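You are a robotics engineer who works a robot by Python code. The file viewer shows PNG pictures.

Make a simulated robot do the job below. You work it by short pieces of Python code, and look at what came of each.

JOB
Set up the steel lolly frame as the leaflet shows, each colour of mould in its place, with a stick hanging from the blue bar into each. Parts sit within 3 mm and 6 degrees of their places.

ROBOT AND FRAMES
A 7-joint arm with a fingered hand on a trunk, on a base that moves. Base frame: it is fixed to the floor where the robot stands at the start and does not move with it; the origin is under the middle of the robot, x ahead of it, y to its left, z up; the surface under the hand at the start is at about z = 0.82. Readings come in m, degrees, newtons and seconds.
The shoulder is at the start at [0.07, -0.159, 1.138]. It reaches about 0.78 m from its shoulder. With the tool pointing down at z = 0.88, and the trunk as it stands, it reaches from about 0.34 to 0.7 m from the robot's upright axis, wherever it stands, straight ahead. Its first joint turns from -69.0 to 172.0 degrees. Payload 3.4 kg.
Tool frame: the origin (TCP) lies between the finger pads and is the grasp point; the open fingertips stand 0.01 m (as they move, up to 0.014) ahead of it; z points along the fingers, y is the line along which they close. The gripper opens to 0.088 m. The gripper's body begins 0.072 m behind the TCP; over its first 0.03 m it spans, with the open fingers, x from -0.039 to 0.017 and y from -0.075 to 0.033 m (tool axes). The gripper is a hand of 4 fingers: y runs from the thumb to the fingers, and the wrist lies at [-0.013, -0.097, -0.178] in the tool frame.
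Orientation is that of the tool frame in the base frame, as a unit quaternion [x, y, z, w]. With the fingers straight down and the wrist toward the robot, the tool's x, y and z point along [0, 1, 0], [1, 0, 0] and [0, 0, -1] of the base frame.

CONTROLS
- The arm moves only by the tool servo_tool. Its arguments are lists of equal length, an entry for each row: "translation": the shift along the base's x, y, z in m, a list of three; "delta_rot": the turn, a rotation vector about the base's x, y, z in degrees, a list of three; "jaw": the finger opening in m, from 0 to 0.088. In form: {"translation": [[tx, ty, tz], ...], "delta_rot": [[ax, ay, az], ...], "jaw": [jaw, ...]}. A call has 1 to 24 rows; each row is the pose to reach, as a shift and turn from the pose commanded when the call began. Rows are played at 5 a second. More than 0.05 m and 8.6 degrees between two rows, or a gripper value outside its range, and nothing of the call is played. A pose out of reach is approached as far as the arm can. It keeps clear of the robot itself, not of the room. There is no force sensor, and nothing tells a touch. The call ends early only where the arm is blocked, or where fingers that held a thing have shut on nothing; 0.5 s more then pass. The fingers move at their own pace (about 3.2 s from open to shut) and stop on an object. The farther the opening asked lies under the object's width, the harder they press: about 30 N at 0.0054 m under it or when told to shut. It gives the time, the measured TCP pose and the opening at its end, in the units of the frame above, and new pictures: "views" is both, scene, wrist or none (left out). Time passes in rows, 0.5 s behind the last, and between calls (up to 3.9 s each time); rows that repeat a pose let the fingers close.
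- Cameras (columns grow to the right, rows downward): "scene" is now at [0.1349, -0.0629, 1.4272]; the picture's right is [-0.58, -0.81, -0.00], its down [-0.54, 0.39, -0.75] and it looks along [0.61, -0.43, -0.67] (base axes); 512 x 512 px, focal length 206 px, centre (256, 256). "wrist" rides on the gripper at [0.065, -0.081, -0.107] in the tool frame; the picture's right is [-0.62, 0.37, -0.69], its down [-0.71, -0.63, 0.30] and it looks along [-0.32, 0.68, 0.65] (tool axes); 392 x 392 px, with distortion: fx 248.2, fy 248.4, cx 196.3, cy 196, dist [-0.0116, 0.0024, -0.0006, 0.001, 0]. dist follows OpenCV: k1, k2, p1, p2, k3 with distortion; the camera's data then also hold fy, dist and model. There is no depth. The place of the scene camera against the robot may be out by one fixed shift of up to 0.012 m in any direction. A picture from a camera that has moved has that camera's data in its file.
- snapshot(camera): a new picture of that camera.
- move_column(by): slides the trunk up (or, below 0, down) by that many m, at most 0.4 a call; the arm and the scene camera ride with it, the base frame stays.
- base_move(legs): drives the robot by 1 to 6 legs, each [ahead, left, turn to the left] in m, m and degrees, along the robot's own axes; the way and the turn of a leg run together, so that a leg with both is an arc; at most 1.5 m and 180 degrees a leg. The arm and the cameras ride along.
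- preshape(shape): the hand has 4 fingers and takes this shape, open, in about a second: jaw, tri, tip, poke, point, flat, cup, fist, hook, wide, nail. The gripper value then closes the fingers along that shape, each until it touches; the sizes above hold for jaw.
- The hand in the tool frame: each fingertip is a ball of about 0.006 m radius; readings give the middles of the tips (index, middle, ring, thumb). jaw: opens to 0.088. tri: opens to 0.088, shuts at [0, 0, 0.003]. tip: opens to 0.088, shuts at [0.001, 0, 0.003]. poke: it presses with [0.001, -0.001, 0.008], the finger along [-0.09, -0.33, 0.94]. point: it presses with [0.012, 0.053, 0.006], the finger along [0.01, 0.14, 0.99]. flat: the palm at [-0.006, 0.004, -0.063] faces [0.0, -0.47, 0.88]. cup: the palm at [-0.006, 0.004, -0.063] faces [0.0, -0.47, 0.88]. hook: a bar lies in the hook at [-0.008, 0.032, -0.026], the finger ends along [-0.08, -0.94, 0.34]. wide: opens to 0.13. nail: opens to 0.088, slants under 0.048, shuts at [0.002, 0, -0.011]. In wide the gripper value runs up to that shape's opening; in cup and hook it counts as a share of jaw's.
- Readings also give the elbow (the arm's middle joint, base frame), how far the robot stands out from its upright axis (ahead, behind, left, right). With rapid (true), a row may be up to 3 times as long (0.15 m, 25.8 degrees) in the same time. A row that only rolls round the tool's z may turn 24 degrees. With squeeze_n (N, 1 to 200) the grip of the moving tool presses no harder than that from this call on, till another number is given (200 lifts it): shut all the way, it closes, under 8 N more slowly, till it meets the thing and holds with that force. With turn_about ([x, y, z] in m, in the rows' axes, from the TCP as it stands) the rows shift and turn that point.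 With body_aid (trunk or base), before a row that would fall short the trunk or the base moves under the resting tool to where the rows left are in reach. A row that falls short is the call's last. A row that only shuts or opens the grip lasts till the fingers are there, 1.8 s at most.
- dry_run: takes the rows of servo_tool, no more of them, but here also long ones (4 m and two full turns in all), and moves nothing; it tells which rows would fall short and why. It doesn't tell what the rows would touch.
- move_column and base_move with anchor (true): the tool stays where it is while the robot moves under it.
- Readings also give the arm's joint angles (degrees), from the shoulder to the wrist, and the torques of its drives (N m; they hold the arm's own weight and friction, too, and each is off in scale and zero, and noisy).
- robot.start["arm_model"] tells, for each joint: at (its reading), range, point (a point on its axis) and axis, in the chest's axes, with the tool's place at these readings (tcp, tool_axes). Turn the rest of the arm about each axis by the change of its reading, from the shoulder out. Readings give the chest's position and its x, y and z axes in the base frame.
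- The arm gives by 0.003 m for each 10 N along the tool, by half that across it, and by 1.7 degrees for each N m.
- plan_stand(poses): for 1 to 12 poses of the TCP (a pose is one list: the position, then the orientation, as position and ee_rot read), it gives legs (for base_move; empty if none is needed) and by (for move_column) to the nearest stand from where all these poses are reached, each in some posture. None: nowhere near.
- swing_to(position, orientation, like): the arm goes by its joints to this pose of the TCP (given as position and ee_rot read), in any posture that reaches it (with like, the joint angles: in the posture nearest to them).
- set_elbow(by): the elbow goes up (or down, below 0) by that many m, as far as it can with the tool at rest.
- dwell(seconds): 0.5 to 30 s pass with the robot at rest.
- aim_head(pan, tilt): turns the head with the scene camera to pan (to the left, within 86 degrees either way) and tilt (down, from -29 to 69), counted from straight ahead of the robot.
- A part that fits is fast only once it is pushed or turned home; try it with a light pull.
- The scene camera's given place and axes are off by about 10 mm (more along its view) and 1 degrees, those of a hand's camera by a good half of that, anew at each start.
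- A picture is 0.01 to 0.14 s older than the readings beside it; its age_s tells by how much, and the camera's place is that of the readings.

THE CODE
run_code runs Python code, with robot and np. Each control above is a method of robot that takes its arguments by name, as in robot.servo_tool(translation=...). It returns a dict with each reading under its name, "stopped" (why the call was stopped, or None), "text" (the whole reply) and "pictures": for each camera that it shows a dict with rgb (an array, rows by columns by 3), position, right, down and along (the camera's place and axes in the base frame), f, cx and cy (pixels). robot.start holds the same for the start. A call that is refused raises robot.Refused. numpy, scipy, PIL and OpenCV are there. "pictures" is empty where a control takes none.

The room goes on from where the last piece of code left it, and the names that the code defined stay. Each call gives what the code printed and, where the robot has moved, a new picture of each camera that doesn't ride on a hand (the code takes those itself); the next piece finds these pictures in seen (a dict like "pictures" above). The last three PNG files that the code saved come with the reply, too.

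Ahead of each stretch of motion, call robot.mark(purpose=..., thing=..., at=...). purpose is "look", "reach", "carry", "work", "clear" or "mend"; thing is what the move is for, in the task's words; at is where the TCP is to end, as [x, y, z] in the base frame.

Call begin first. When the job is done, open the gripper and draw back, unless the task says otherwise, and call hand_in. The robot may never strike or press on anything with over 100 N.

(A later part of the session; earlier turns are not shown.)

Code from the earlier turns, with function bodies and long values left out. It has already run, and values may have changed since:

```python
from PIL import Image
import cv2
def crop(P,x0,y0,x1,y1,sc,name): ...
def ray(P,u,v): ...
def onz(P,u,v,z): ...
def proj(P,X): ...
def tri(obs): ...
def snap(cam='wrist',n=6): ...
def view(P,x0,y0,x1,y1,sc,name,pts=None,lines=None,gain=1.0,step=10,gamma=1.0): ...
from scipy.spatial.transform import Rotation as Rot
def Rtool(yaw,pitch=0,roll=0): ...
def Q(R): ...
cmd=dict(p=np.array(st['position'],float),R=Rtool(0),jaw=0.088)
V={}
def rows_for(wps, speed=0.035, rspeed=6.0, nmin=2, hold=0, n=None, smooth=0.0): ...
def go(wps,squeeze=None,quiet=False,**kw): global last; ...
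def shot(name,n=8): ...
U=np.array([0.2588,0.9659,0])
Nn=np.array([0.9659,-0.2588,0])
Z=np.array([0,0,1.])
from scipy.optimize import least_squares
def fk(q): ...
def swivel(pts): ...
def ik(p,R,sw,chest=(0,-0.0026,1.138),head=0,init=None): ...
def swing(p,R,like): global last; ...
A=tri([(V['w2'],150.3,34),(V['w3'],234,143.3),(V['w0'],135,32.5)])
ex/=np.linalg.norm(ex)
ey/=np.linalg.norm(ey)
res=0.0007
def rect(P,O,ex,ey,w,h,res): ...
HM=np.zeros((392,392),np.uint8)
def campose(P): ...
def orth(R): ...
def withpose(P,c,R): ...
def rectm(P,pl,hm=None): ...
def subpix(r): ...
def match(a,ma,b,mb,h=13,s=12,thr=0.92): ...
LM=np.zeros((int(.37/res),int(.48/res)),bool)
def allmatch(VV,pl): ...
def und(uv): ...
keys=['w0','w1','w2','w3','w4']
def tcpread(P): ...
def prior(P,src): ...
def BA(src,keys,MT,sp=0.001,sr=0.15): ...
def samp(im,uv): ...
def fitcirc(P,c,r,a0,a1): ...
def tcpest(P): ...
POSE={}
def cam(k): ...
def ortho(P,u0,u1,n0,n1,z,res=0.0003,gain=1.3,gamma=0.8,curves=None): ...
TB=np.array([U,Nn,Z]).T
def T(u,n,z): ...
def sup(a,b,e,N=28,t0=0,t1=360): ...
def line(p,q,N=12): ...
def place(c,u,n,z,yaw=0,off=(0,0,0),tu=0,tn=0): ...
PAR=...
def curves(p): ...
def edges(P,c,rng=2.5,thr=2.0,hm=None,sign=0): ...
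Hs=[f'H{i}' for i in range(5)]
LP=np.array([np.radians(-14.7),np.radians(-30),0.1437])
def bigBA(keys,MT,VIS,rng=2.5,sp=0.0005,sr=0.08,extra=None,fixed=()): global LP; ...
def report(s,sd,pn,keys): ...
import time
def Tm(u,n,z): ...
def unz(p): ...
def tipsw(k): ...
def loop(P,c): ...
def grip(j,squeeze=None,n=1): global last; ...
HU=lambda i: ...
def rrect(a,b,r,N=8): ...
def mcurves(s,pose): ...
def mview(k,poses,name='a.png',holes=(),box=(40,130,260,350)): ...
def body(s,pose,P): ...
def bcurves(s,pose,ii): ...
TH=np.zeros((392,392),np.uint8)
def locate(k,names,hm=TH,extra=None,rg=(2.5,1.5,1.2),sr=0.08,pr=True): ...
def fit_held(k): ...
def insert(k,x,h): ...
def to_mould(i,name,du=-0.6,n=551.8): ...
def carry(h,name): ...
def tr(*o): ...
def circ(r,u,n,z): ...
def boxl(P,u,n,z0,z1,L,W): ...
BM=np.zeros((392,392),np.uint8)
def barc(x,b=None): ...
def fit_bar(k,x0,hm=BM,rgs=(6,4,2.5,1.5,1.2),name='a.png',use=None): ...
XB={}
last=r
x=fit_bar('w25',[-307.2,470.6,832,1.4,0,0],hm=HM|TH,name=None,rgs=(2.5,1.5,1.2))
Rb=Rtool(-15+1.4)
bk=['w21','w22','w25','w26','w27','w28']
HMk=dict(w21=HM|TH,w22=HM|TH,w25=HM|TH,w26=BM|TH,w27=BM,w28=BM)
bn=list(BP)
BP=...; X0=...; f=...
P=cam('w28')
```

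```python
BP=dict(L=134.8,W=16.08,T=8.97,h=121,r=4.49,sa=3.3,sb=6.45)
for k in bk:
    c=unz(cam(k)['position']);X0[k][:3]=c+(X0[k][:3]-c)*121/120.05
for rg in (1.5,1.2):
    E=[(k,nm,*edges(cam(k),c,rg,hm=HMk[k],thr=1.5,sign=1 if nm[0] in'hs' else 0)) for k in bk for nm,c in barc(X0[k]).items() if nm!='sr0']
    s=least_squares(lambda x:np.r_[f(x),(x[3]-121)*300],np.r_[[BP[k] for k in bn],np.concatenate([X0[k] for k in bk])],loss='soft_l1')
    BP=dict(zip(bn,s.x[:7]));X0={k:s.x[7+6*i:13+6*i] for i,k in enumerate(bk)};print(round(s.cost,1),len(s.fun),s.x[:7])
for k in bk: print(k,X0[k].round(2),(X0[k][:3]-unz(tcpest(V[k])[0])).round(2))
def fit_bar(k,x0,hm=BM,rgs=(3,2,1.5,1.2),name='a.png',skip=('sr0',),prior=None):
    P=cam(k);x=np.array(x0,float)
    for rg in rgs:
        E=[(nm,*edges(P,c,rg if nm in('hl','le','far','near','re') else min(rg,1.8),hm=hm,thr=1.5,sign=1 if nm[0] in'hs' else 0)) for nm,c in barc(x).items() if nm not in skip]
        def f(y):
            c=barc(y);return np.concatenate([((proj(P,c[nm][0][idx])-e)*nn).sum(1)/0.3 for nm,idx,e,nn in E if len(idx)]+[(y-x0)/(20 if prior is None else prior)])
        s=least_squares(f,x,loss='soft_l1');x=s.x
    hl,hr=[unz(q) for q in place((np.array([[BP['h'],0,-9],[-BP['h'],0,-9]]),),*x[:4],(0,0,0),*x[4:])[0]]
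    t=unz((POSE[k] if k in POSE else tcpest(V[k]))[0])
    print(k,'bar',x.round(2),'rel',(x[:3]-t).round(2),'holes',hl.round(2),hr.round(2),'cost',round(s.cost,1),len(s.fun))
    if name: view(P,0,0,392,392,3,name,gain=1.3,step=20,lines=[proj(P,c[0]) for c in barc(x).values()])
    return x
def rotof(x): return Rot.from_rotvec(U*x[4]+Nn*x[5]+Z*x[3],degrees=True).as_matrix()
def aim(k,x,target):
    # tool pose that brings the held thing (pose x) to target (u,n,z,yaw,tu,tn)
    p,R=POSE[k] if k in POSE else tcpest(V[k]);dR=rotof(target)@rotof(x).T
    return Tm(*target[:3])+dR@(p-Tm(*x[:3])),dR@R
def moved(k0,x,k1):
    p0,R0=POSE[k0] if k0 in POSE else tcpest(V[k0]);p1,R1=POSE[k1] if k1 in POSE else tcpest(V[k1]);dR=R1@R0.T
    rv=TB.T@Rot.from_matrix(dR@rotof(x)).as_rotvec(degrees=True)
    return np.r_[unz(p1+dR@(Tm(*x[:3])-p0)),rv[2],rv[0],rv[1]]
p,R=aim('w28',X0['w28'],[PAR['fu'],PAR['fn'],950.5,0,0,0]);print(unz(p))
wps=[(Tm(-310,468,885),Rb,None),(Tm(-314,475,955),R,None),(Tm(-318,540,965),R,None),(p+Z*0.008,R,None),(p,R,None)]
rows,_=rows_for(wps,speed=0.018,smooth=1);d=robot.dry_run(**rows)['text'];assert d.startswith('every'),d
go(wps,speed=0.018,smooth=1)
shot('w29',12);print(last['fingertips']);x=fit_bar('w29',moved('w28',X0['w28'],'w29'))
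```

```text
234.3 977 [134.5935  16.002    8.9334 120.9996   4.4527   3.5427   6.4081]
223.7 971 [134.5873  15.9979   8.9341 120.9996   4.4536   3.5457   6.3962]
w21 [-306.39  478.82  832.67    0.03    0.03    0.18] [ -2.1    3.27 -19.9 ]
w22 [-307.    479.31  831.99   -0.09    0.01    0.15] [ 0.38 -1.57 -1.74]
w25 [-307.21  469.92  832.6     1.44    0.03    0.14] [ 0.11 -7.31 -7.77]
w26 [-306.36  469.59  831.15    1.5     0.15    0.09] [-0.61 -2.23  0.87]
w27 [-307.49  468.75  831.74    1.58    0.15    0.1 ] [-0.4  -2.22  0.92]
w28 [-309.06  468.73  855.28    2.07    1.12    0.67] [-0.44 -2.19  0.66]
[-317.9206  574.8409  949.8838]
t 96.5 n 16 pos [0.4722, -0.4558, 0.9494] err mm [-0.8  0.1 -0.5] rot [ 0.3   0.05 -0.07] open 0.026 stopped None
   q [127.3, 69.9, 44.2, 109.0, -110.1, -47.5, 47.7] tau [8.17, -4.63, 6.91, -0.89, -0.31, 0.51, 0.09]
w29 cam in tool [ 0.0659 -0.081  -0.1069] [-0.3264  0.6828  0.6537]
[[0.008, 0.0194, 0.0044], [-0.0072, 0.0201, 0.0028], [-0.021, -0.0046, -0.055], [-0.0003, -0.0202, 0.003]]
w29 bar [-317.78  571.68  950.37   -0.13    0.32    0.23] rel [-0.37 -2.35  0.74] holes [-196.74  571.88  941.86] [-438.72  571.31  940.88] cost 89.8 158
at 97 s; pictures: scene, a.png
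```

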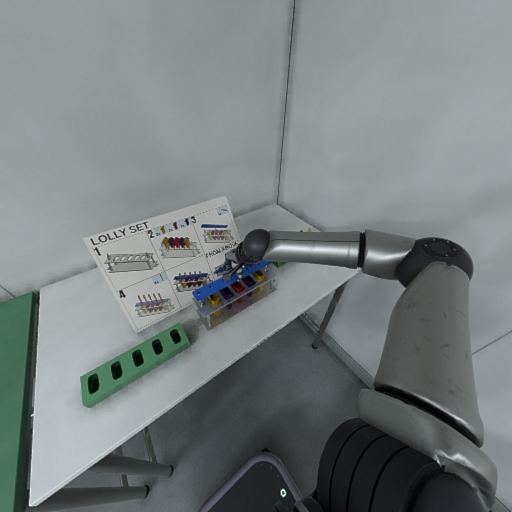

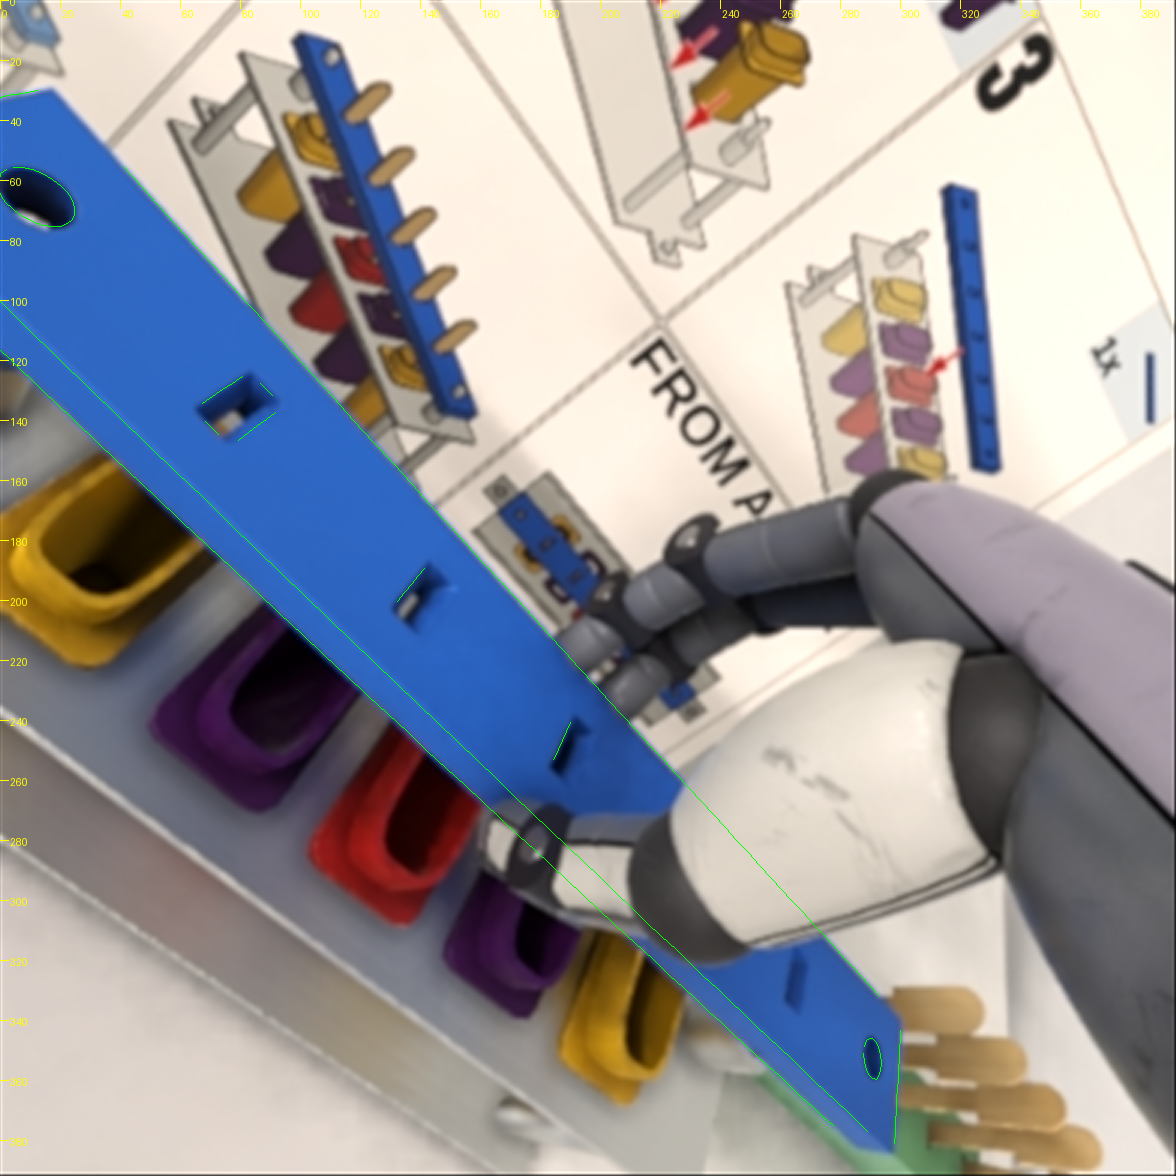

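```python
MM=np.zeros((392,392),np.uint8);cv2.fillPoly(MM,[np.array([(98,280),(122,240),(165,222),(180,202),(215,225),(200,300),(110,296)],np.int32)],1)
BARM=np.zeros((392,392),np.uint8);cv2.fillPoly(BARM,[np.array([(0,27),(20,25),(305,338),(302,388),(283,388),(0,122)],np.int32)],1)
for k in ('w7','w10','w13','w16','w19'): V[k]['hm']=HM|TH|MM
MM2=np.zeros((392,392),np.uint8);cv2.fillPoly(MM2,[np.array([(133,278),(178,202),(215,225),(200,300),(150,300)],np.int32)],1)
for k in ('w8','w11','w14','w17','w20'): V[k]['hm']=HM|TH|MM2
V['w29']['hm']=HM|BM|BARM
def leafplane():
    n=np.array([np.cos(LP[0])*np.cos(LP[1]),np.sin(LP[0])*np.cos(LP[1]),np.sin(LP[1])]);e1=np.cross(n,Z);e1/=np.linalg.norm(e1);e1*=np.sign(e1@ex);e2=np.cross(n,e1);e2*=np.sign(e2@ey)
    a=A[0]+n*(LP[2]-A[0]@n);return a-e1*0.17-e2*0.2,e1,e2
def allmatch2(ks,pairs=None):
    pl=leafplane();VV={k:cam(k) for k in ks};R={k:rectm(P,pl,V[k].get('hm')) for k,P in VV.items()};out=[]
    for a,b in pairs:
        m=match(R[a][0],R[a][1]&LM,R[b][0],R[b][1]&LM,s=6,thr=0.94)
        if len(m)>3:
            f=lambda xy:pl[0]+xy[:,:1]*res*pl[1]+xy[:,1:]*res*pl[2]
            out.append((a,b,proj(VV[a],f(m[:,:2])),proj(VV[b],f(m[:,2:]))))
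    return out
keys2=keys+['w7','w8','w10','w13','w14','w16','w17','w19','w20','w29']
prs=[('w0','w1'),('w0','w2'),('w1','w3'),('w0','w4'),('w2','w3'),('w3','w4'),('w2','w7'),('w7','w8'),('w2','w10'),('w7','w10'),('w2','w13'),('w13','w14'),('w2','w16'),('w3','w16'),('w16','w17'),('w3','w19'),('w16','w19'),('w19','w20'),('w17','w20'),('w29','w2'),('w29','w13'),('w29','w14'),('w29','w10'),('w29','w17'),('w8','w14')]
MT2=allmatch2(keys2,prs);print([(a,b,len(u)) for a,b,u,v in MT2])
curves0=curves
PAR.update(pu=121.1,pn=0,pr=7)
def curves(p):
    C=curves0(p)
    C['PL']=place(sup(p['pr'],p['pr'],2,12,200,350),p['fu'],p['fn'],p['fz'],p['fyaw'],(p['pu'],p['pn'],0))
    C['PLb']=place(sup(p['pr'],p['pr'],2,12,230,370),p['fu'],p['fn'],p['fz'],p['fyaw'],(p['pu'],p['pn'],0))
    for i in range(5): C[f'Hn{i}']=tuple(c[np.r_[0:4,17:28]] for c in C[f'H{i}'])
    return C
Hn=[f'Hn{i}' for i in range(5)]
VIS2={'w0':Hs+['Fb','Fl'],'w1':Hs+['Fb','Fl'],'w2':Hs[:1]+Hn[1:]+['Fb','Fl','Fr','PL'],'w3':['Hn2','Hn3','Fb','Fr'],'w7':['H2','H3','Hn4','Fb','Fr'],'w8':['H2','Hn3','Fb'],'w10':['H1','H2','Hn3','Fb','Fr'],'w13':['H0','H1','Hn2','Fb','Fr'],'w14':['H0','Hn1','Fb'],'w16':['H0','Hn1','Fb','Fl','PL'],'w17':['Hn0','Fb','Fl','PL'],'w19':['Hn0','Fb','PLb'],'w20':['PLb'],'w29':['Fr']}
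fx=[k for k in PAR if k[0] in'mbs']
t=time.time()
for rg in (2,1.5): o=bigBA(keys2,MT2,VIS2,rg,fixed=fx)
report(*o,keys2);print(time.time()-t)
```

```text
[('w0', 'w1', 232), ('w0', 'w2', 152), ('w1', 'w3', 64), ('w0', 'w4', 31), ('w2', 'w3', 44), ('w3', 'w4', 8), ('w2', 'w7', 52), ('w7', 'w8', 67), ('w2', 'w10', 74), ('w7', 'w10', 94), ('w2', 'w13', 97), ('w13', 'w14', 71), ('w2', 'w16', 112), ('w3', 'w16', 39), ('w16', 'w17', 63), ('w3', 'w19', 75), ('w16', 'w19', 96), ('w19', 'w20', 65), ('w17', 'w20', 48), ('w29', 'w2', 71), ('w29', 'w13', 78), ('w29', 'w14', 62), ('w29', 'w10', 76), ('w29', 'w17', 62), ('w8', 'w14', 29)]
cost 361.1 3898 dR [-0.2396  0.0788 -0.4035] [0.0789 0.0724 0.058 ] dc [-1.1526 -3.5849  1.0171] [0.2807 0.2664 1.4349] leaf [-14.9178 -30.0527] 0.1457594433886013
cost 328.3 3899 dR [-0.2392  0.0806 -0.4043] [0.0785 0.0721 0.0576] dc [-1.159  -3.5837  1.0123] [0.28   0.2654 1.434 ] leaf [-14.9175 -30.0529] 0.1457492930970175
w0 [ 0.04 -0.13  0.41  0.01  0.05 -0.08] vs cmd (u,n,z) [ 0.14 -0.29  1.36]
w1 [ 0.35  0.31 -0.16 -0.05 -0.03 -0.1 ] vs cmd (u,n,z) [ 1.   -1.57  1.77]
w2 [-0.33  0.46 -0.4   0.01 -0.01  0.04] vs cmd (u,n,z) [-0.48  0.49 -0.35]
w3 [ 0.23  0.21 -0.33  0.   -0.06 -0.  ] vs cmd (u,n,z) [0.76 0.57 1.16]
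w4 [ 0.14 -0.34 -0.29  0.02  0.01  0.03] vs cmd (u,n,z) [1.29 1.   0.9 ]
w7 [-0.21 -0.23  0.61 -0.   -0.06 -0.06] vs cmd (u,n,z) [-0.51  1.   -0.54]
w8 [-0.22 -0.41 -0.31  0.04  0.03  0.  ] vs cmd (u,n,z) [ 0.46  0.22 -0.08]
w10 [ 0.55 -0.17 -0.22 -0.01 -0.01 -0.04] vs cmd (u,n,z) [ 0.4  -0.76 -1.41]
w13 [ 0.05 -0.13 -0.42  0.05  0.01 -0.01] vs cmd (u,n,z) [ 0.73  0.45 -0.32]
w14 [ 0.07  0.16 -0.23 -0.01  0.07  0.03] vs cmd (u,n,z) [0.52 0.38 0.45]
w16 [0.19 0.36 0.2  0.08 0.03 0.09] vs cmd (u,n,z) [-0.76 -0.3   0.83]
w17 [ 0.54  0.42 -0.25 -0.02 -0.02  0.05] vs cmd (u,n,z) [-0.88 -0.    0.74]
w19 [-0.64  0.07  0.93 -0.03 -0.02  0.01] vs cmd (u,n,z) [0.11 0.38 0.7 ]
w20 [-0.89 -0.31  0.32 -0.03 -0.02  0.01] vs cmd (u,n,z) [0.75 0.98 1.19]
w29 [ 0.12 -0.26  0.14 -0.08  0.04  0.02] vs cmd (u,n,z) [ 0.29 -0.63 -0.12]
{'fu': '-318.67+-0.54', 'fn': '573.30+-0.98', 'fz': '894.76+-0.83', 'fyaw': '-0.01+-0.07', 'pitch': '42.01+-0.05', 'ha': '11.79+-0.03', 'hb': '24.71+-0.05', 'he': '3.73+-0.05', 'fL': '135.89+-0.16', 'fW': '39.98+-0.08', 'pu': '120.81+-0.15', 'pn': '0.06+-0.19', 'pr': '7.41+-0.14'}
14.8584623336792
at 97 s; pictures: none, as the robot has not moved
```

```python
x=fit_bar('w29',x+[-.6,.9,-1,0,0,0],skip=('sr0','sf0','sn0'))
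x2=fit_bar('w29',x,skip=('sr0','sf0','sn0','near'),name=None)
print('pins',PAR['fu']+121,PAR['fu']-121,PAR['fn'],'top',PAR['fz']+38.5)
for k in('w21','w22','w26','w27'): fit_bar(k,X0[k]+[-.6,.9,-1,0,0,0],hm=HMk[k],name=None,skip=('sr0','sf0','sn0'))
P=cam('w29');u=PAR['fu']-121
view(P,170,300,300,392,9,'b.png',gain=1.4,lines=[loop(P,circ(r,u,PAR['fn'],PAR['fz']+h)) for r,h in((7,0),(7,20.5),(4,20.5),(3,38.5))])
P=cam('w13');view(P,170,300,300,392,9,'c.png',gain=1.3,lines=[loop(P,circ(r,u,PAR['fn'],PAR['fz']+h)) for r,h in((7,0),(7,20.5),(3,38.5))])
```

```text
w29 bar [-318.56  572.87  949.8    -0.14    0.18    0.13] rel [-0.94 -1.34  0.03] holes [-197.53  573.09  941.07] [-439.52  572.51  940.52] cost 55.3 149
w29 bar [-318.47  573.22  949.72   -0.3     1.61    0.07] rel [-0.85 -0.99 -0.04] holes [-197.45  573.57  940.87] [-439.43  572.3   940.58] cost 44.1 124
pins -197.66519617151624 -439.66519617151624 573.2956090046357 top 933.2645963143074
w21 bar [-306.97  479.78  831.94   -0.      0.33    0.19] rel [ -2.67   4.24 -20.62] holes [-185.93  479.71  823.33] [-427.91  479.7   822.55] cost 34.6 172
w22 bar [-307.57  480.35  831.28   -0.12    0.26    0.15] rel [-0.19 -0.52 -2.45] holes [-186.53  480.54  822.59] [-428.52  480.02  821.97] cost 28.2 168
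w26 bar [-306.89  470.64  830.45    1.46    0.57    0.08] rel [-1.14 -1.18  0.17] holes [-185.91  467.44  821.65] [-427.81  473.62  821.26] cost 26.1 155
w27 bar [-308.02  469.82  831.01    1.54    0.35    0.08] rel [-0.93 -1.15  0.19] holes [-187.04  466.48  822.2 ] [-428.93  472.99  821.83] cost 35.8 163
at 97 s; pictures: a.png, b.png, c.png
```

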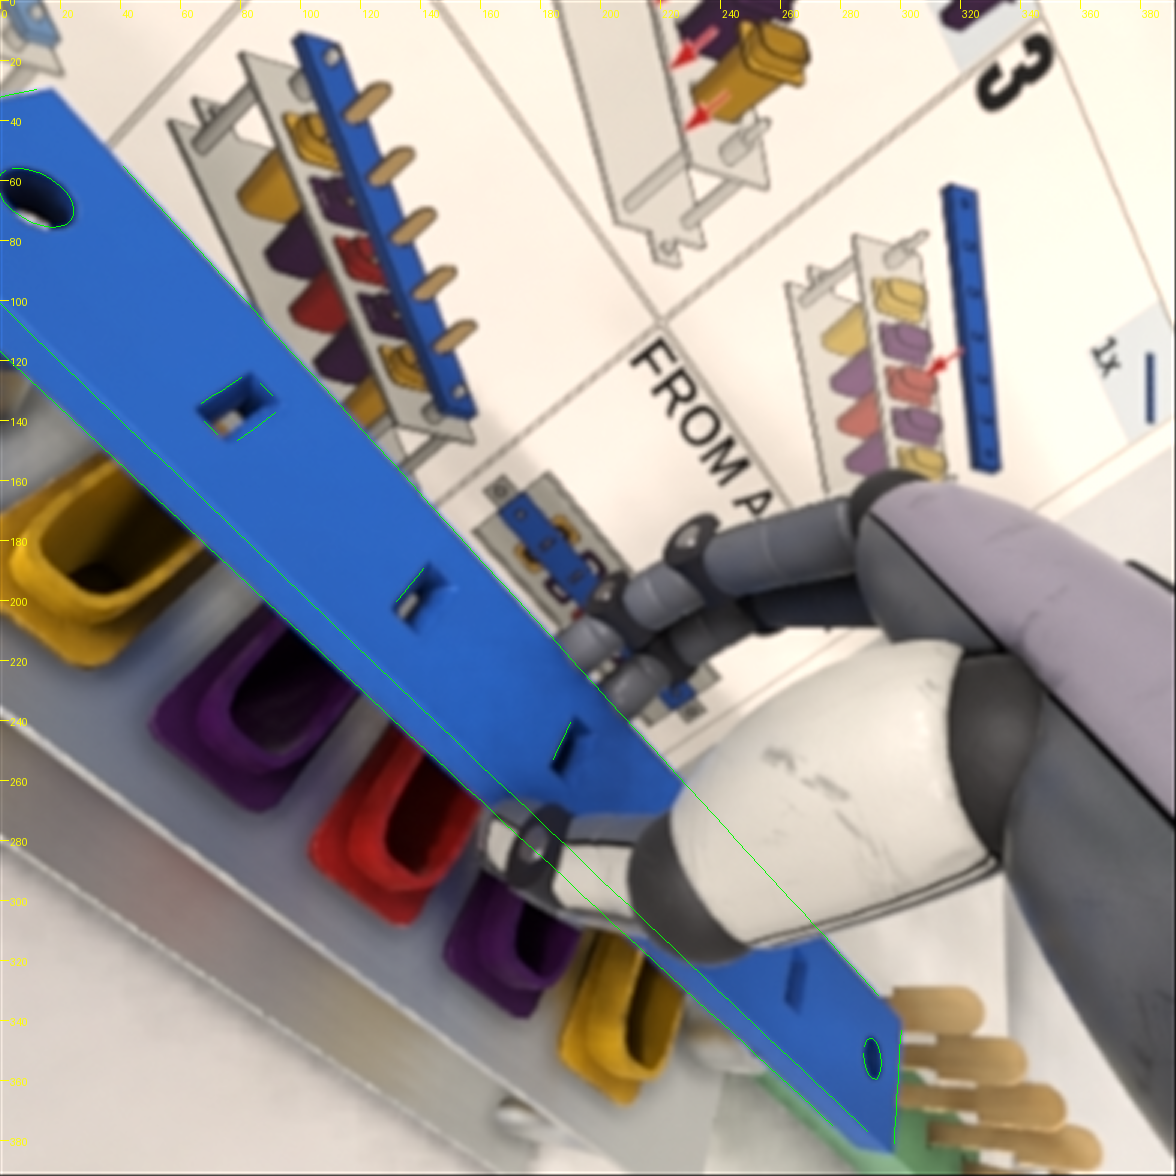

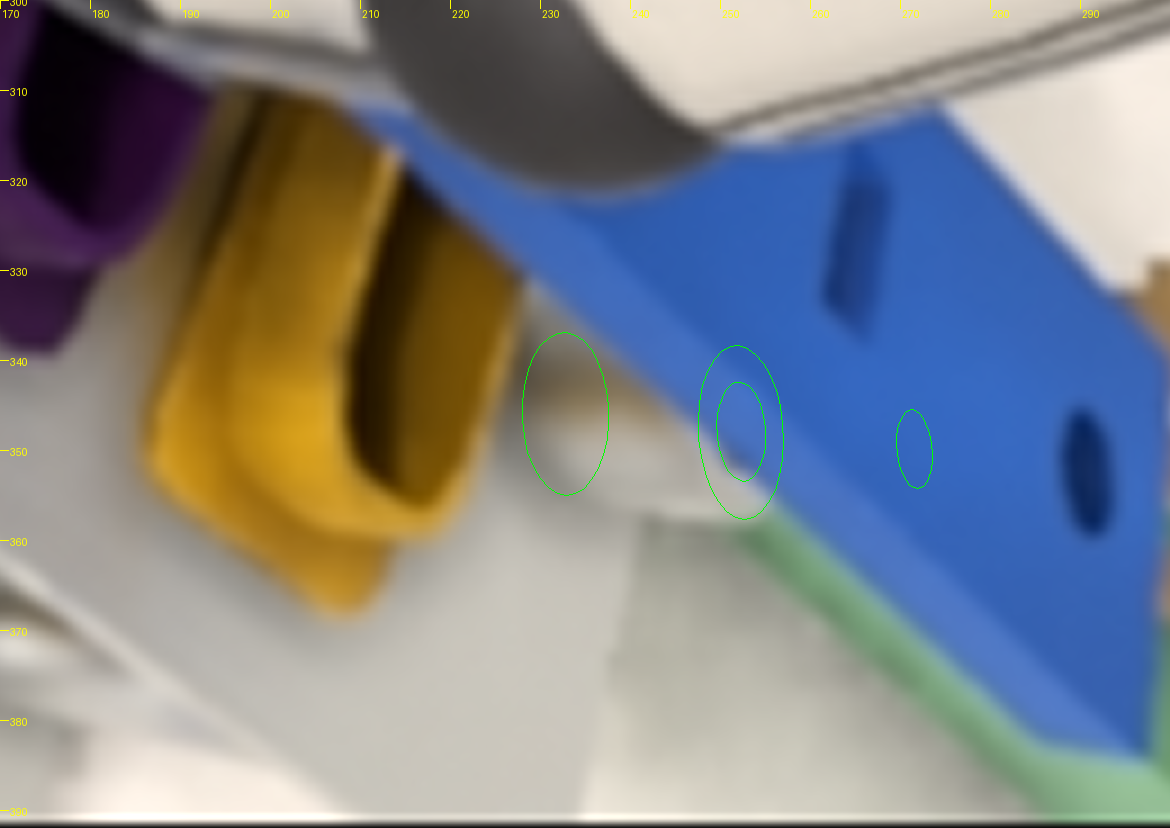

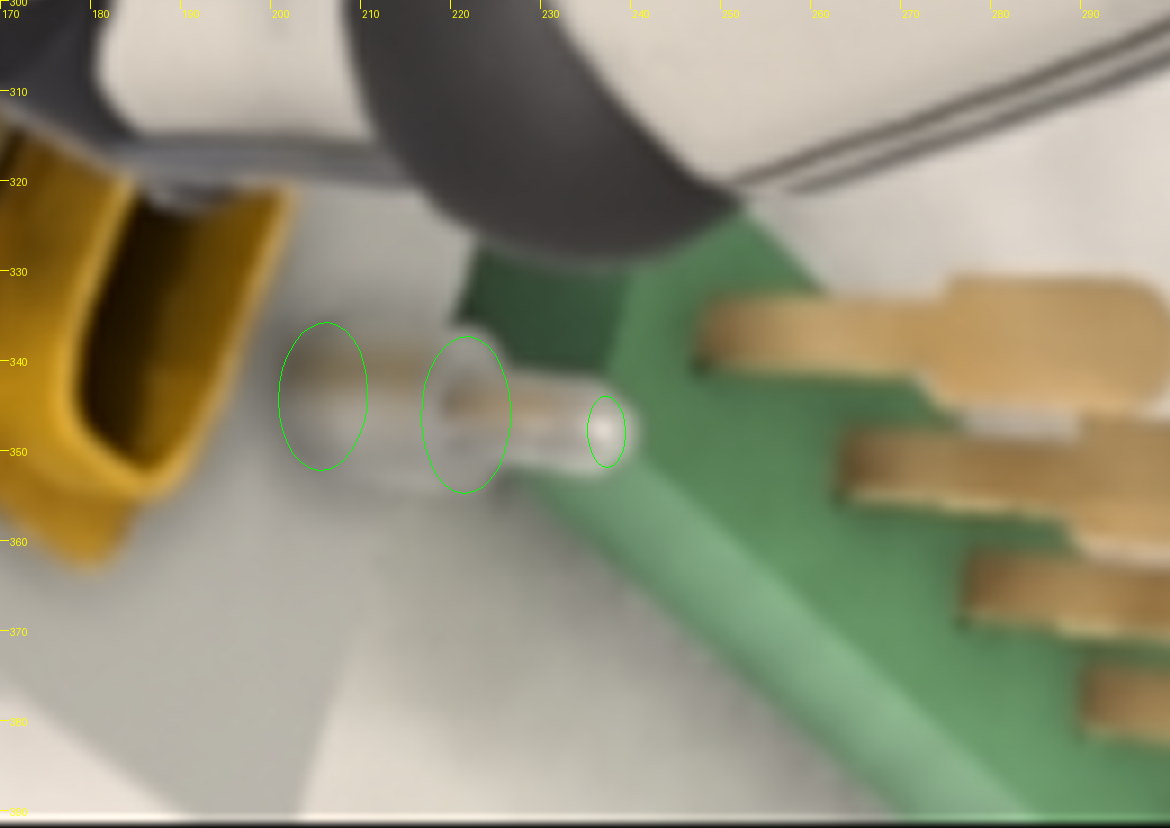

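```python
xb=x;Rn=Rot.from_euler('z',0.17,degrees=True).as_matrix()@cmd['R'];p=cmd['p']+Tm(-0.1,0.4,0)
go([(p-Z*0.004,Rn,None),(p-Z*0.0125,Rn,None)],speed=0.004)
shot('w30',10);V['w30']['hm']=V['w29']['hm'];print(last['fingertips'])
def locleaf(k,refs,extra=None,hm=None):
    p0,R0=tcpest(V[k]);POSE[k]=(p0,R0);x=np.zeros(6)
    n=np.array([np.cos(LP[0])*np.cos(LP[1]),np.sin(LP[0])*np.cos(LP[1]),np.sin(LP[1])])
    for it in range(2):
        M=allmatch2([k]+refs,[(r,k) for r in refs]);X=[];uv=[]
        for a,b,u,v in M:
            c,R=campose(cam(a));D=und(u)@R.T;X.append(c+D*((LP[2]-c@n)/(D@n))[:,None]);uv.append(v)
        X=np.vstack(X);uv=np.vstack(uv)
        def f(x):
            POSE[k]=(p0+x[:3]*0.0005,Rot.from_rotvec(x[3:]*0.06,degrees=True).as_matrix()@R0)
            e=((proj(cam(k),X)-uv)/0.3).ravel();return np.r_[x,np.sign(e)*np.sqrt(np.log1p(e**2))]
        s=least_squares(f,x);x=s.x;f(x)
    print('locleaf',k,len(X),'tcp',unz(POSE[k][0]).round(2),'vs cmd',(unz(POSE[k][0])-unz(V[k]['cmd']['p'])).round(2),'cost',round(s.cost,1))
locleaf('w30',['w29','w14','w13'])
x=fit_bar('w30',moved('w29',xb,'w30'),skip=('sr0','sf0','sn0'))
```

```text
t 98.0 n 5 pos [0.4711, -0.4579, 0.9377] err mm [-2.2 -1.8  0.3] rot [ 0.22 -0.02 -0.47] open 0.0259 stopped None
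   q [125.9, 69.6, 43.5, 108.7, -111.9, -45.8, 49.1] tau [8.09, -3.7, 6.78, -0.69, -0.32, 0.43, 0.12]
w30 cam in tool [ 0.0663 -0.0792 -0.1061] [-0.3215  0.6841  0.6547]
[[0.008, 0.0194, 0.0044], [-0.0072, 0.0201, 0.0028], [-0.021, -0.0046, -0.055], [-0.0003, -0.0202, 0.003]]
locleaf w30 222 tcp [-318.18  574.7   937.76] vs cmd [-0.16 -0.54  0.38] cost 14.3
w30 bar [-319.17  573.24  937.77    0.06   -0.01    0.3 ] rel [-0.99 -1.47  0.01] holes [-198.11  573.09  929.4 ] [-440.09  573.32  928.14] cost 63.6 148
at 98 s; pictures: scene, a.png
```

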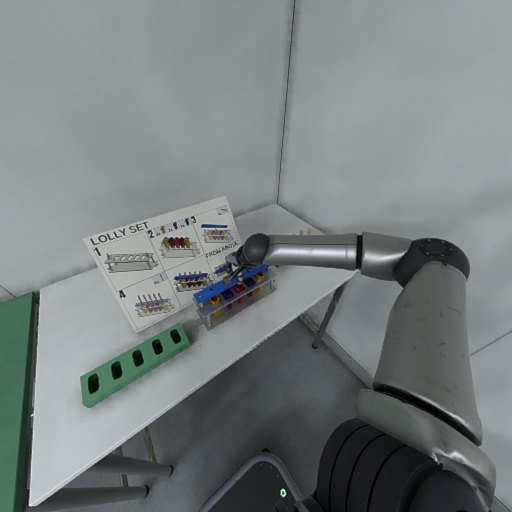

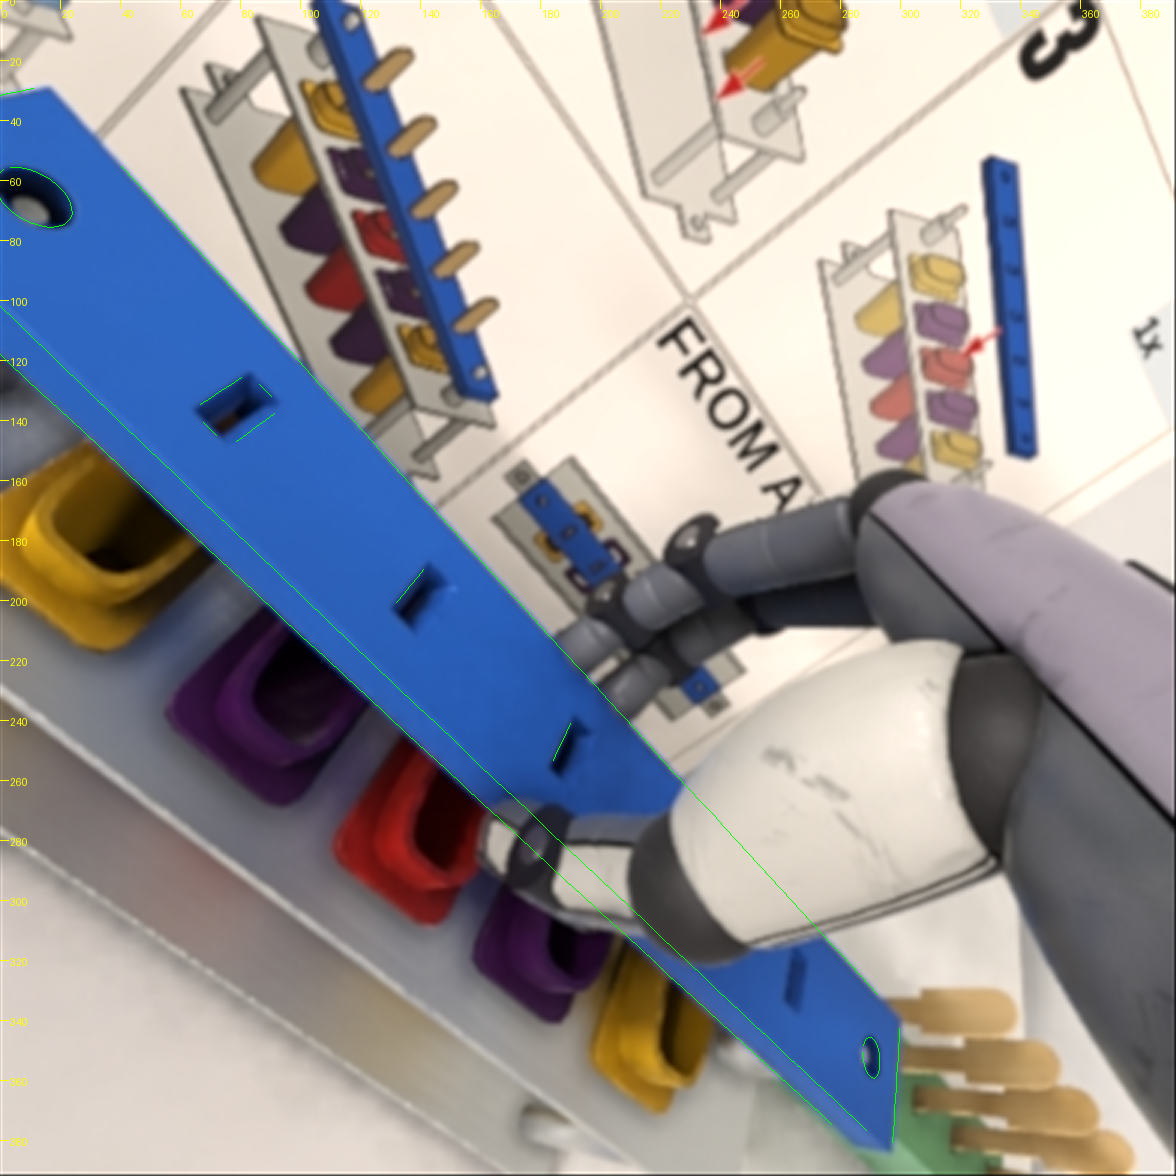

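```python
xb=x
go([(cmd['p']+Tm(0.2,0,-14.3),None,None)],speed=0.005)
shot('w31',10);V['w31']['hm']=V['w29']['hm'];print(last['fingertips'])
locleaf('w31',['w29','w14','w13'])
x=fit_bar('w31',moved('w30',xb,'w31'),skip=('sr0','sf0','sn0','hl','hr'))
P=cam('w31');u=PAR['fu']-121
view(P,200,300,330,392,9,'b.png',gain=1.4,lines=[loop(P,circ(r,u,PAR['fn'],PAR['fz']+h)) for r,h in((7,0),(7,20.5),(3,38.5))])
```

```text
t 99.1 n 4 pos [0.4737, -0.456, 0.9241] err mm [ 0.3 -0.1  1. ] rot [ 0.12 -0.09 -0.47] open 0.0258 stopped None
   q [124.1, 68.9, 42.8, 108.3, -113.9, -43.9, 51.1] tau [6.96, -4.48, 6.03, -0.49, -0.02, 0.44, 0.09]
w31 cam in tool [ 0.0645 -0.082  -0.1068] [-0.3225  0.6848  0.6536]
[[0.008, 0.0194, 0.0044], [-0.007, 0.0189, 0.003], [-0.021, -0.0046, -0.055], [-0.0003, -0.0202, 0.003]]
locleaf w31 223 tcp [-317.38  575.08  924.61] vs cmd [ 0.45 -0.16  1.53] cost 11.1
w31 bar [-318.6   573.51  925.04    0.16    0.44    0.18] rel [-1.22 -1.57  0.42] holes [-197.56  573.07  916.41] [-439.54  573.74  915.67] cost 43.1 119
at 99 s; pictures: scene, a.png, b.png
```

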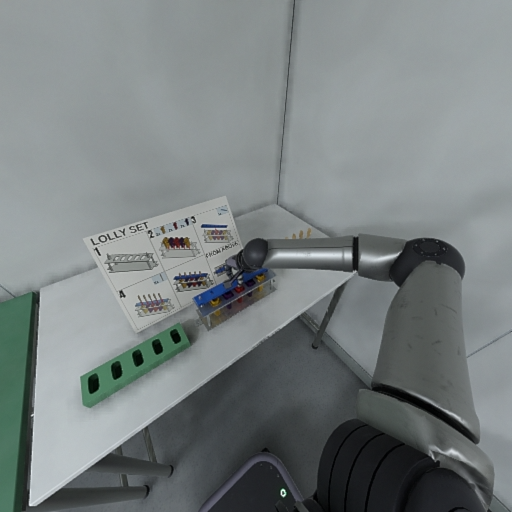

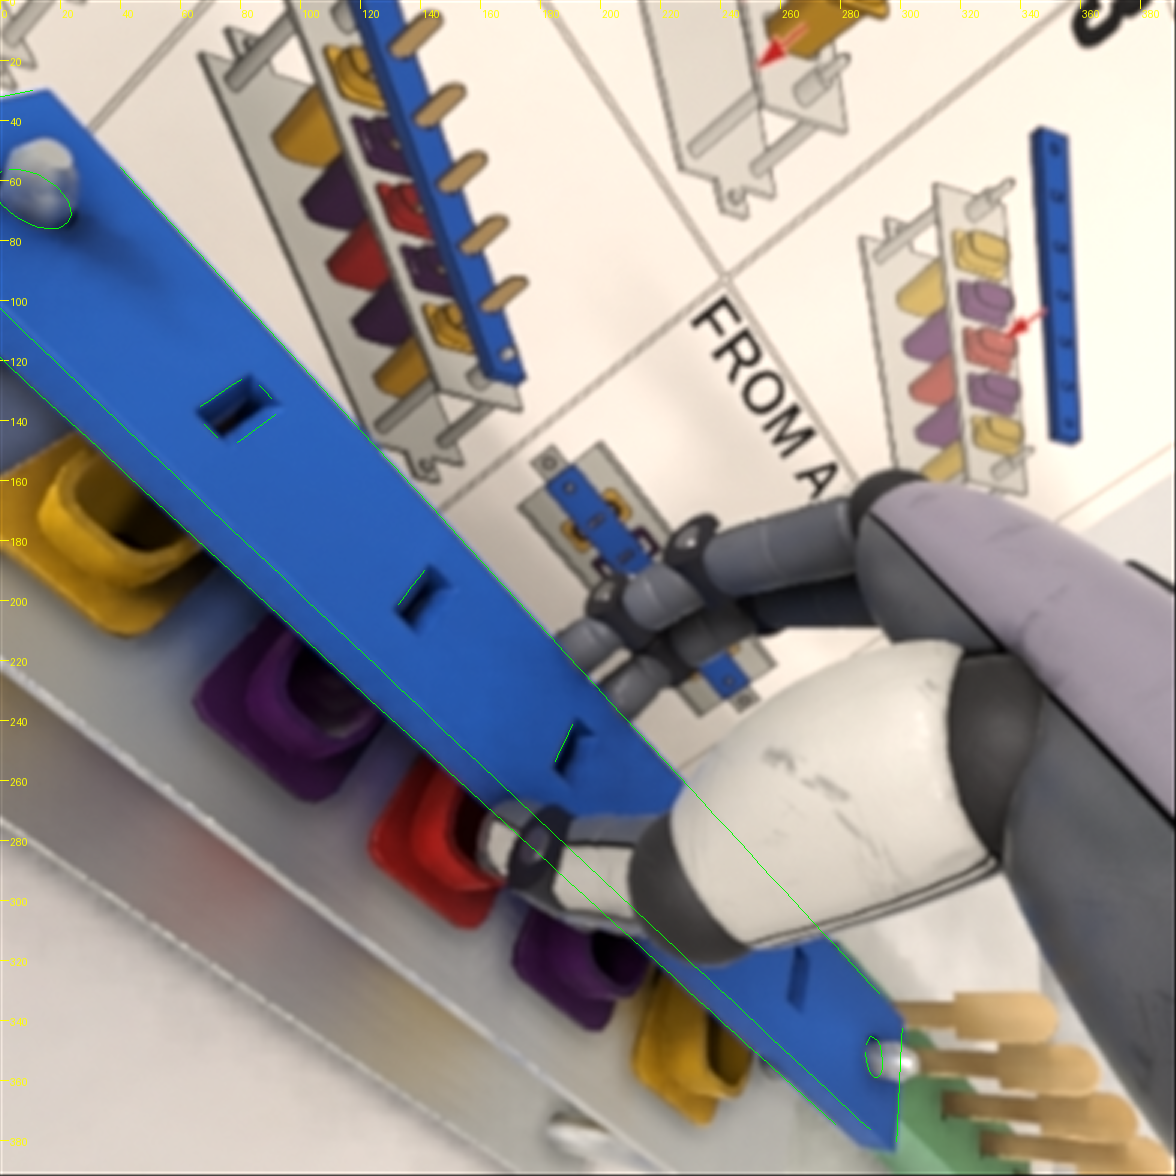

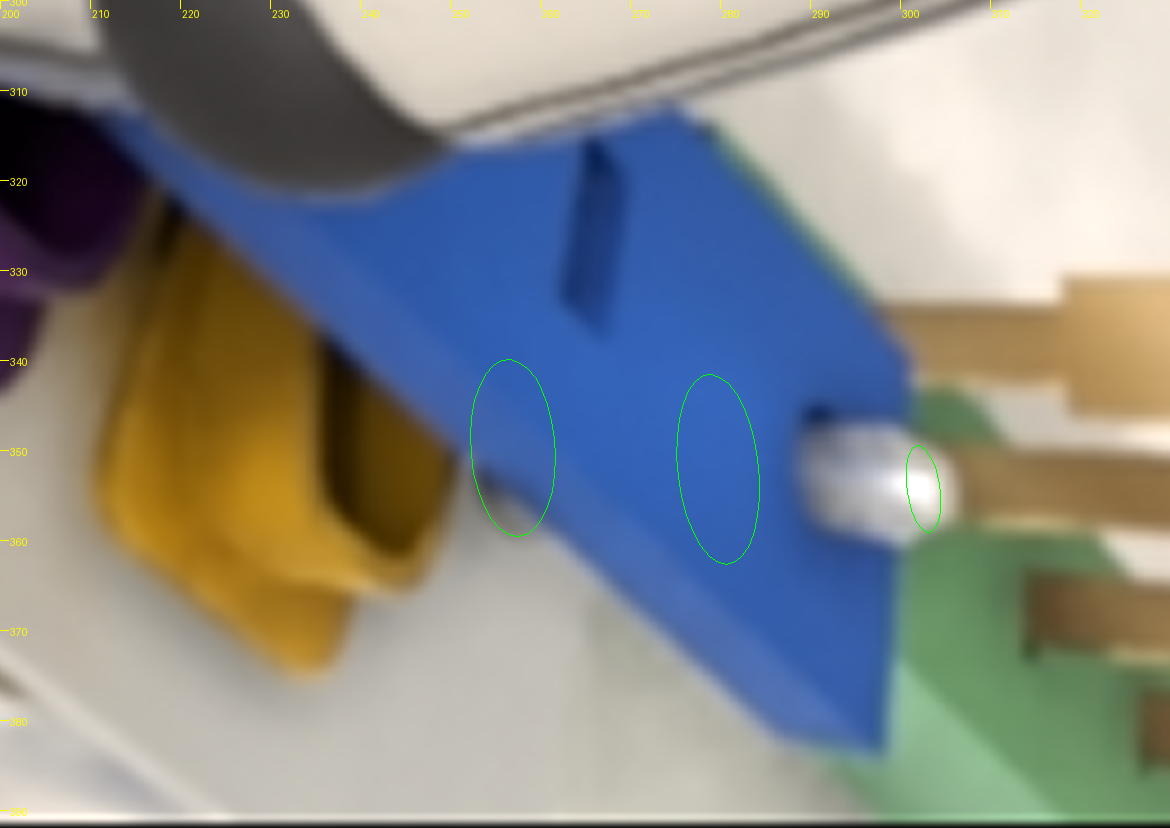

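```python
xb=x
robot.mark(purpose='clear',thing='blue bar',at=Tm(-318,570,975).tolist())
grip(0.048)
shot('w32',10);V['w32']['hm']=V['w29']['hm']|TH
locleaf('w32',['w29','w14','w13'])
xbar=fit_bar('w32',xb,skip=('sr0','sf0','sn0','hl','hr'),hm=BM|TH,name=None)
view(cam('w2'),230,300,370,392,8,'a.png',gain=1.2)
view(cam('w13'),230,300,370,392,8,'b.png',gain=1.2)
view(cam('w29'),260,310,392,392,8,'c.png',gain=1.3)
```

```text
t 100.5 unz [-317.3  574.7  923.4] open 0.0487 stopped None [[0.0082, 0.0301, 0.0038], [-0.0071, 0.0296, 0.0025], [-0.0211, -0.006, -0.047], [-0.0003, -0.0313, 0.0028]] [8.61, -3.82, 6.77, -0.89, -0.18, 0.35, 0.04]
w32 cam in tool [ 0.065  -0.0806 -0.1066] [-0.3234  0.6842  0.6537]
locleaf w32 224 tcp [-317.04  575.23  923.28] vs cmd [ 0.78 -0.01  0.2 ] cost 10.7
w32 bar [-318.54  573.47  925.21    0.11    0.62    0.11] rel [-1.5  -1.76  1.92] holes [-197.51  573.11  916.45] [-439.49  573.56  915.97] cost 38.1 115
at 101 s; pictures: scene, a.png, b.png, c.png
```

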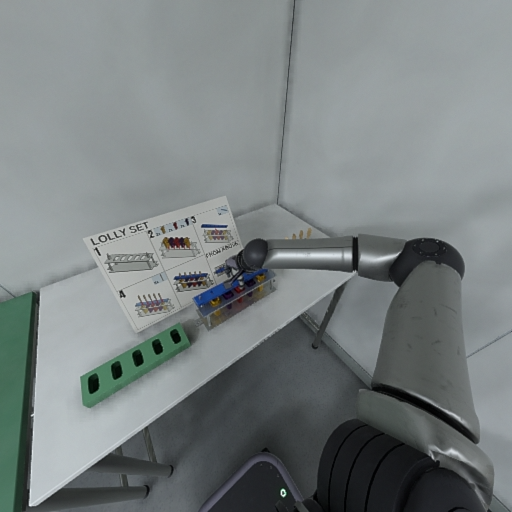

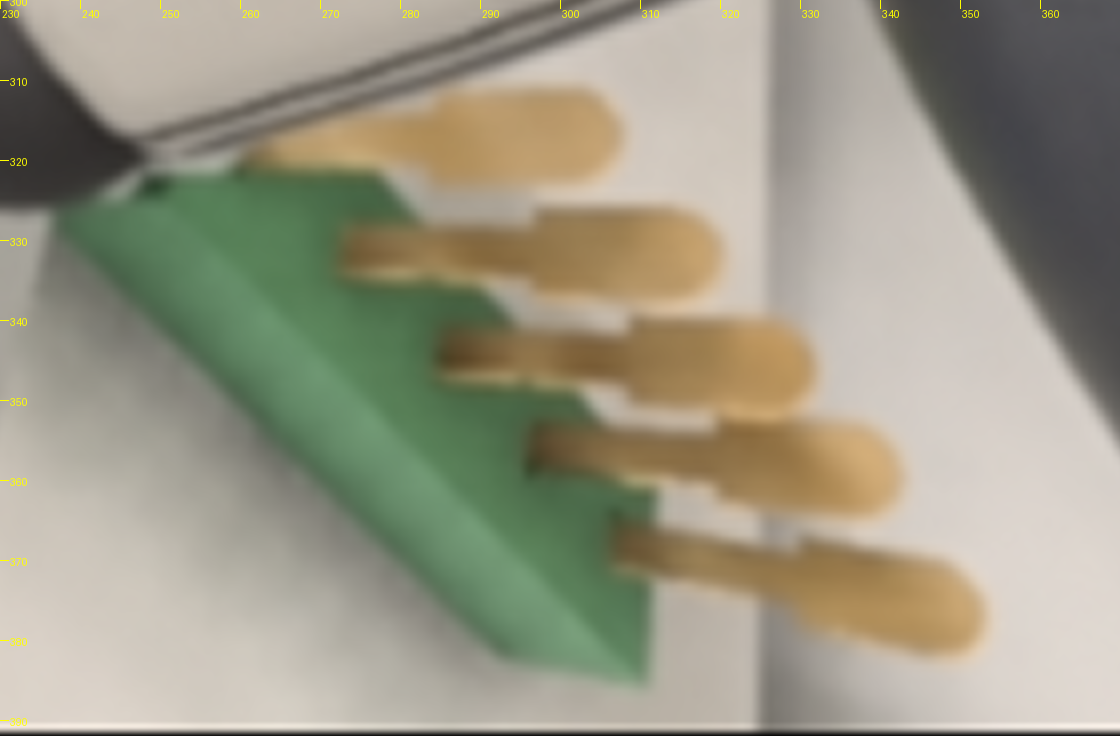

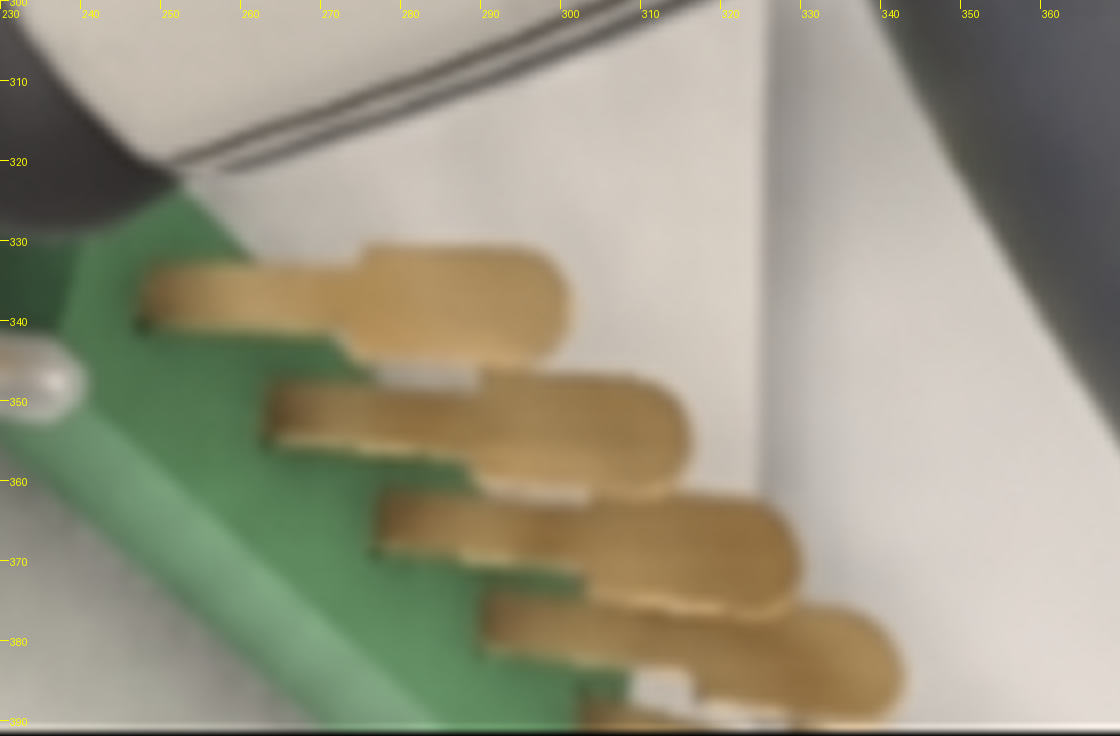

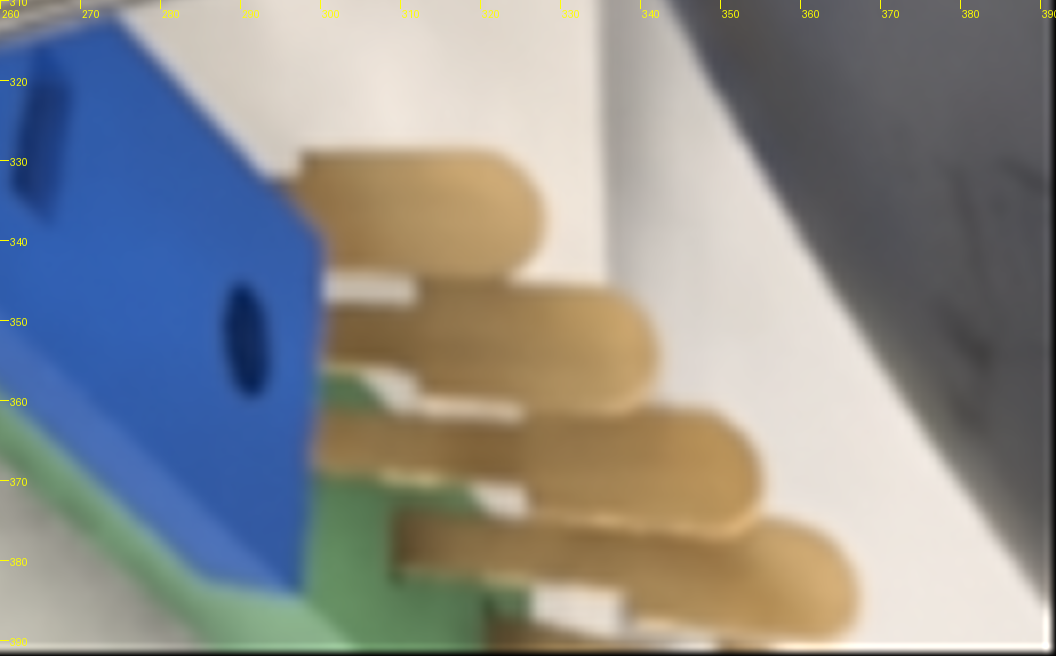

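```python
print('b1',tr(('w0',191.5,270.5),('w13',247.7,337.3),('w3',309.5,369)))
print('b2',tr(('w2',272.5,331.5),('w13',263.3,352)))
print('b3',tr(('w2',285,344.7),('w13',277.3,365.3)))
print('b4',tr(('w2',296.3,356.3),('w13',290.3,378),('w29',309.3,377.7)))
print('b5',tr(('w0',232.5,338.3),('w2',306.7,368)))
print('t1',tr(('w2',308,316.7),('w13',301.3,338.3),('w29',328.3,337.3),('w3',357,374)))
print('t2',tr(('w2',320.7,331.5),('w13',316.5,355),('w29',342.5,354.3)))
print('t3',tr(('w2',332.3,346),('w13',330.3,370.5),('w29',355.3,370)))
print('t4',tr(('w2',343.3,359),('w13',343.3,384.5),('w29',367.3,384),('w0',258.5,321.5)))
print('t5',tr(('w0',267.7,342),('w2',353.5,377)))
print('sh1',tr(('w2',283.8,317.5),('w13',274.3,337.6)))
print('table right edge',unz(onz(cam('w2'),326.3,305,.822)),unz(onz(cam('w2'),324.7,388,.822)))
print(last['joint angles'],last['elbow'],unz(last['elbow']))
```

```text
b1 (array([-548.05,  633.9 ,  856.82]), np.float64(0.79))
b2 (array([-586.31,  632.87,  857.13]), np.float64(0.33))
b3 (array([-631.66,  634.85,  854.29]), np.float64(0.07))
b4 (array([-665.54,  632.62,  857.9 ]), np.float64(0.12))
b5 (array([-708.92,  632.49,  855.71]), np.float64(0.24))
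t1 (array([-548.93,  638.21,  932.31]), np.float64(0.75))
t2 (array([-583.49,  635.74,  934.64]), np.float64(0.43))
t3 (array([-625.99,  636.65,  933.3 ]), np.float64(0.38))
t4 (array([-670.64,  638.64,  931.8 ]), np.float64(0.52))
t5 (array([-707.86,  630.32,  933.09]), np.float64(0.24))
sh1 (array([-548.69,  636.27,  896.12]), np.float64(0.02))
table right edge [-862.052   852.0356  822.    ] [-862.509   656.8401  822.    ]
[124.0, 68.8, 42.8, 108.3, -114.1, -43.8, 51.2] [0.0996, -0.4961, 1.1877] [-453.4065  224.5943 1187.7   ]
at 101 s; pictures: none, as the robot has not moved
```

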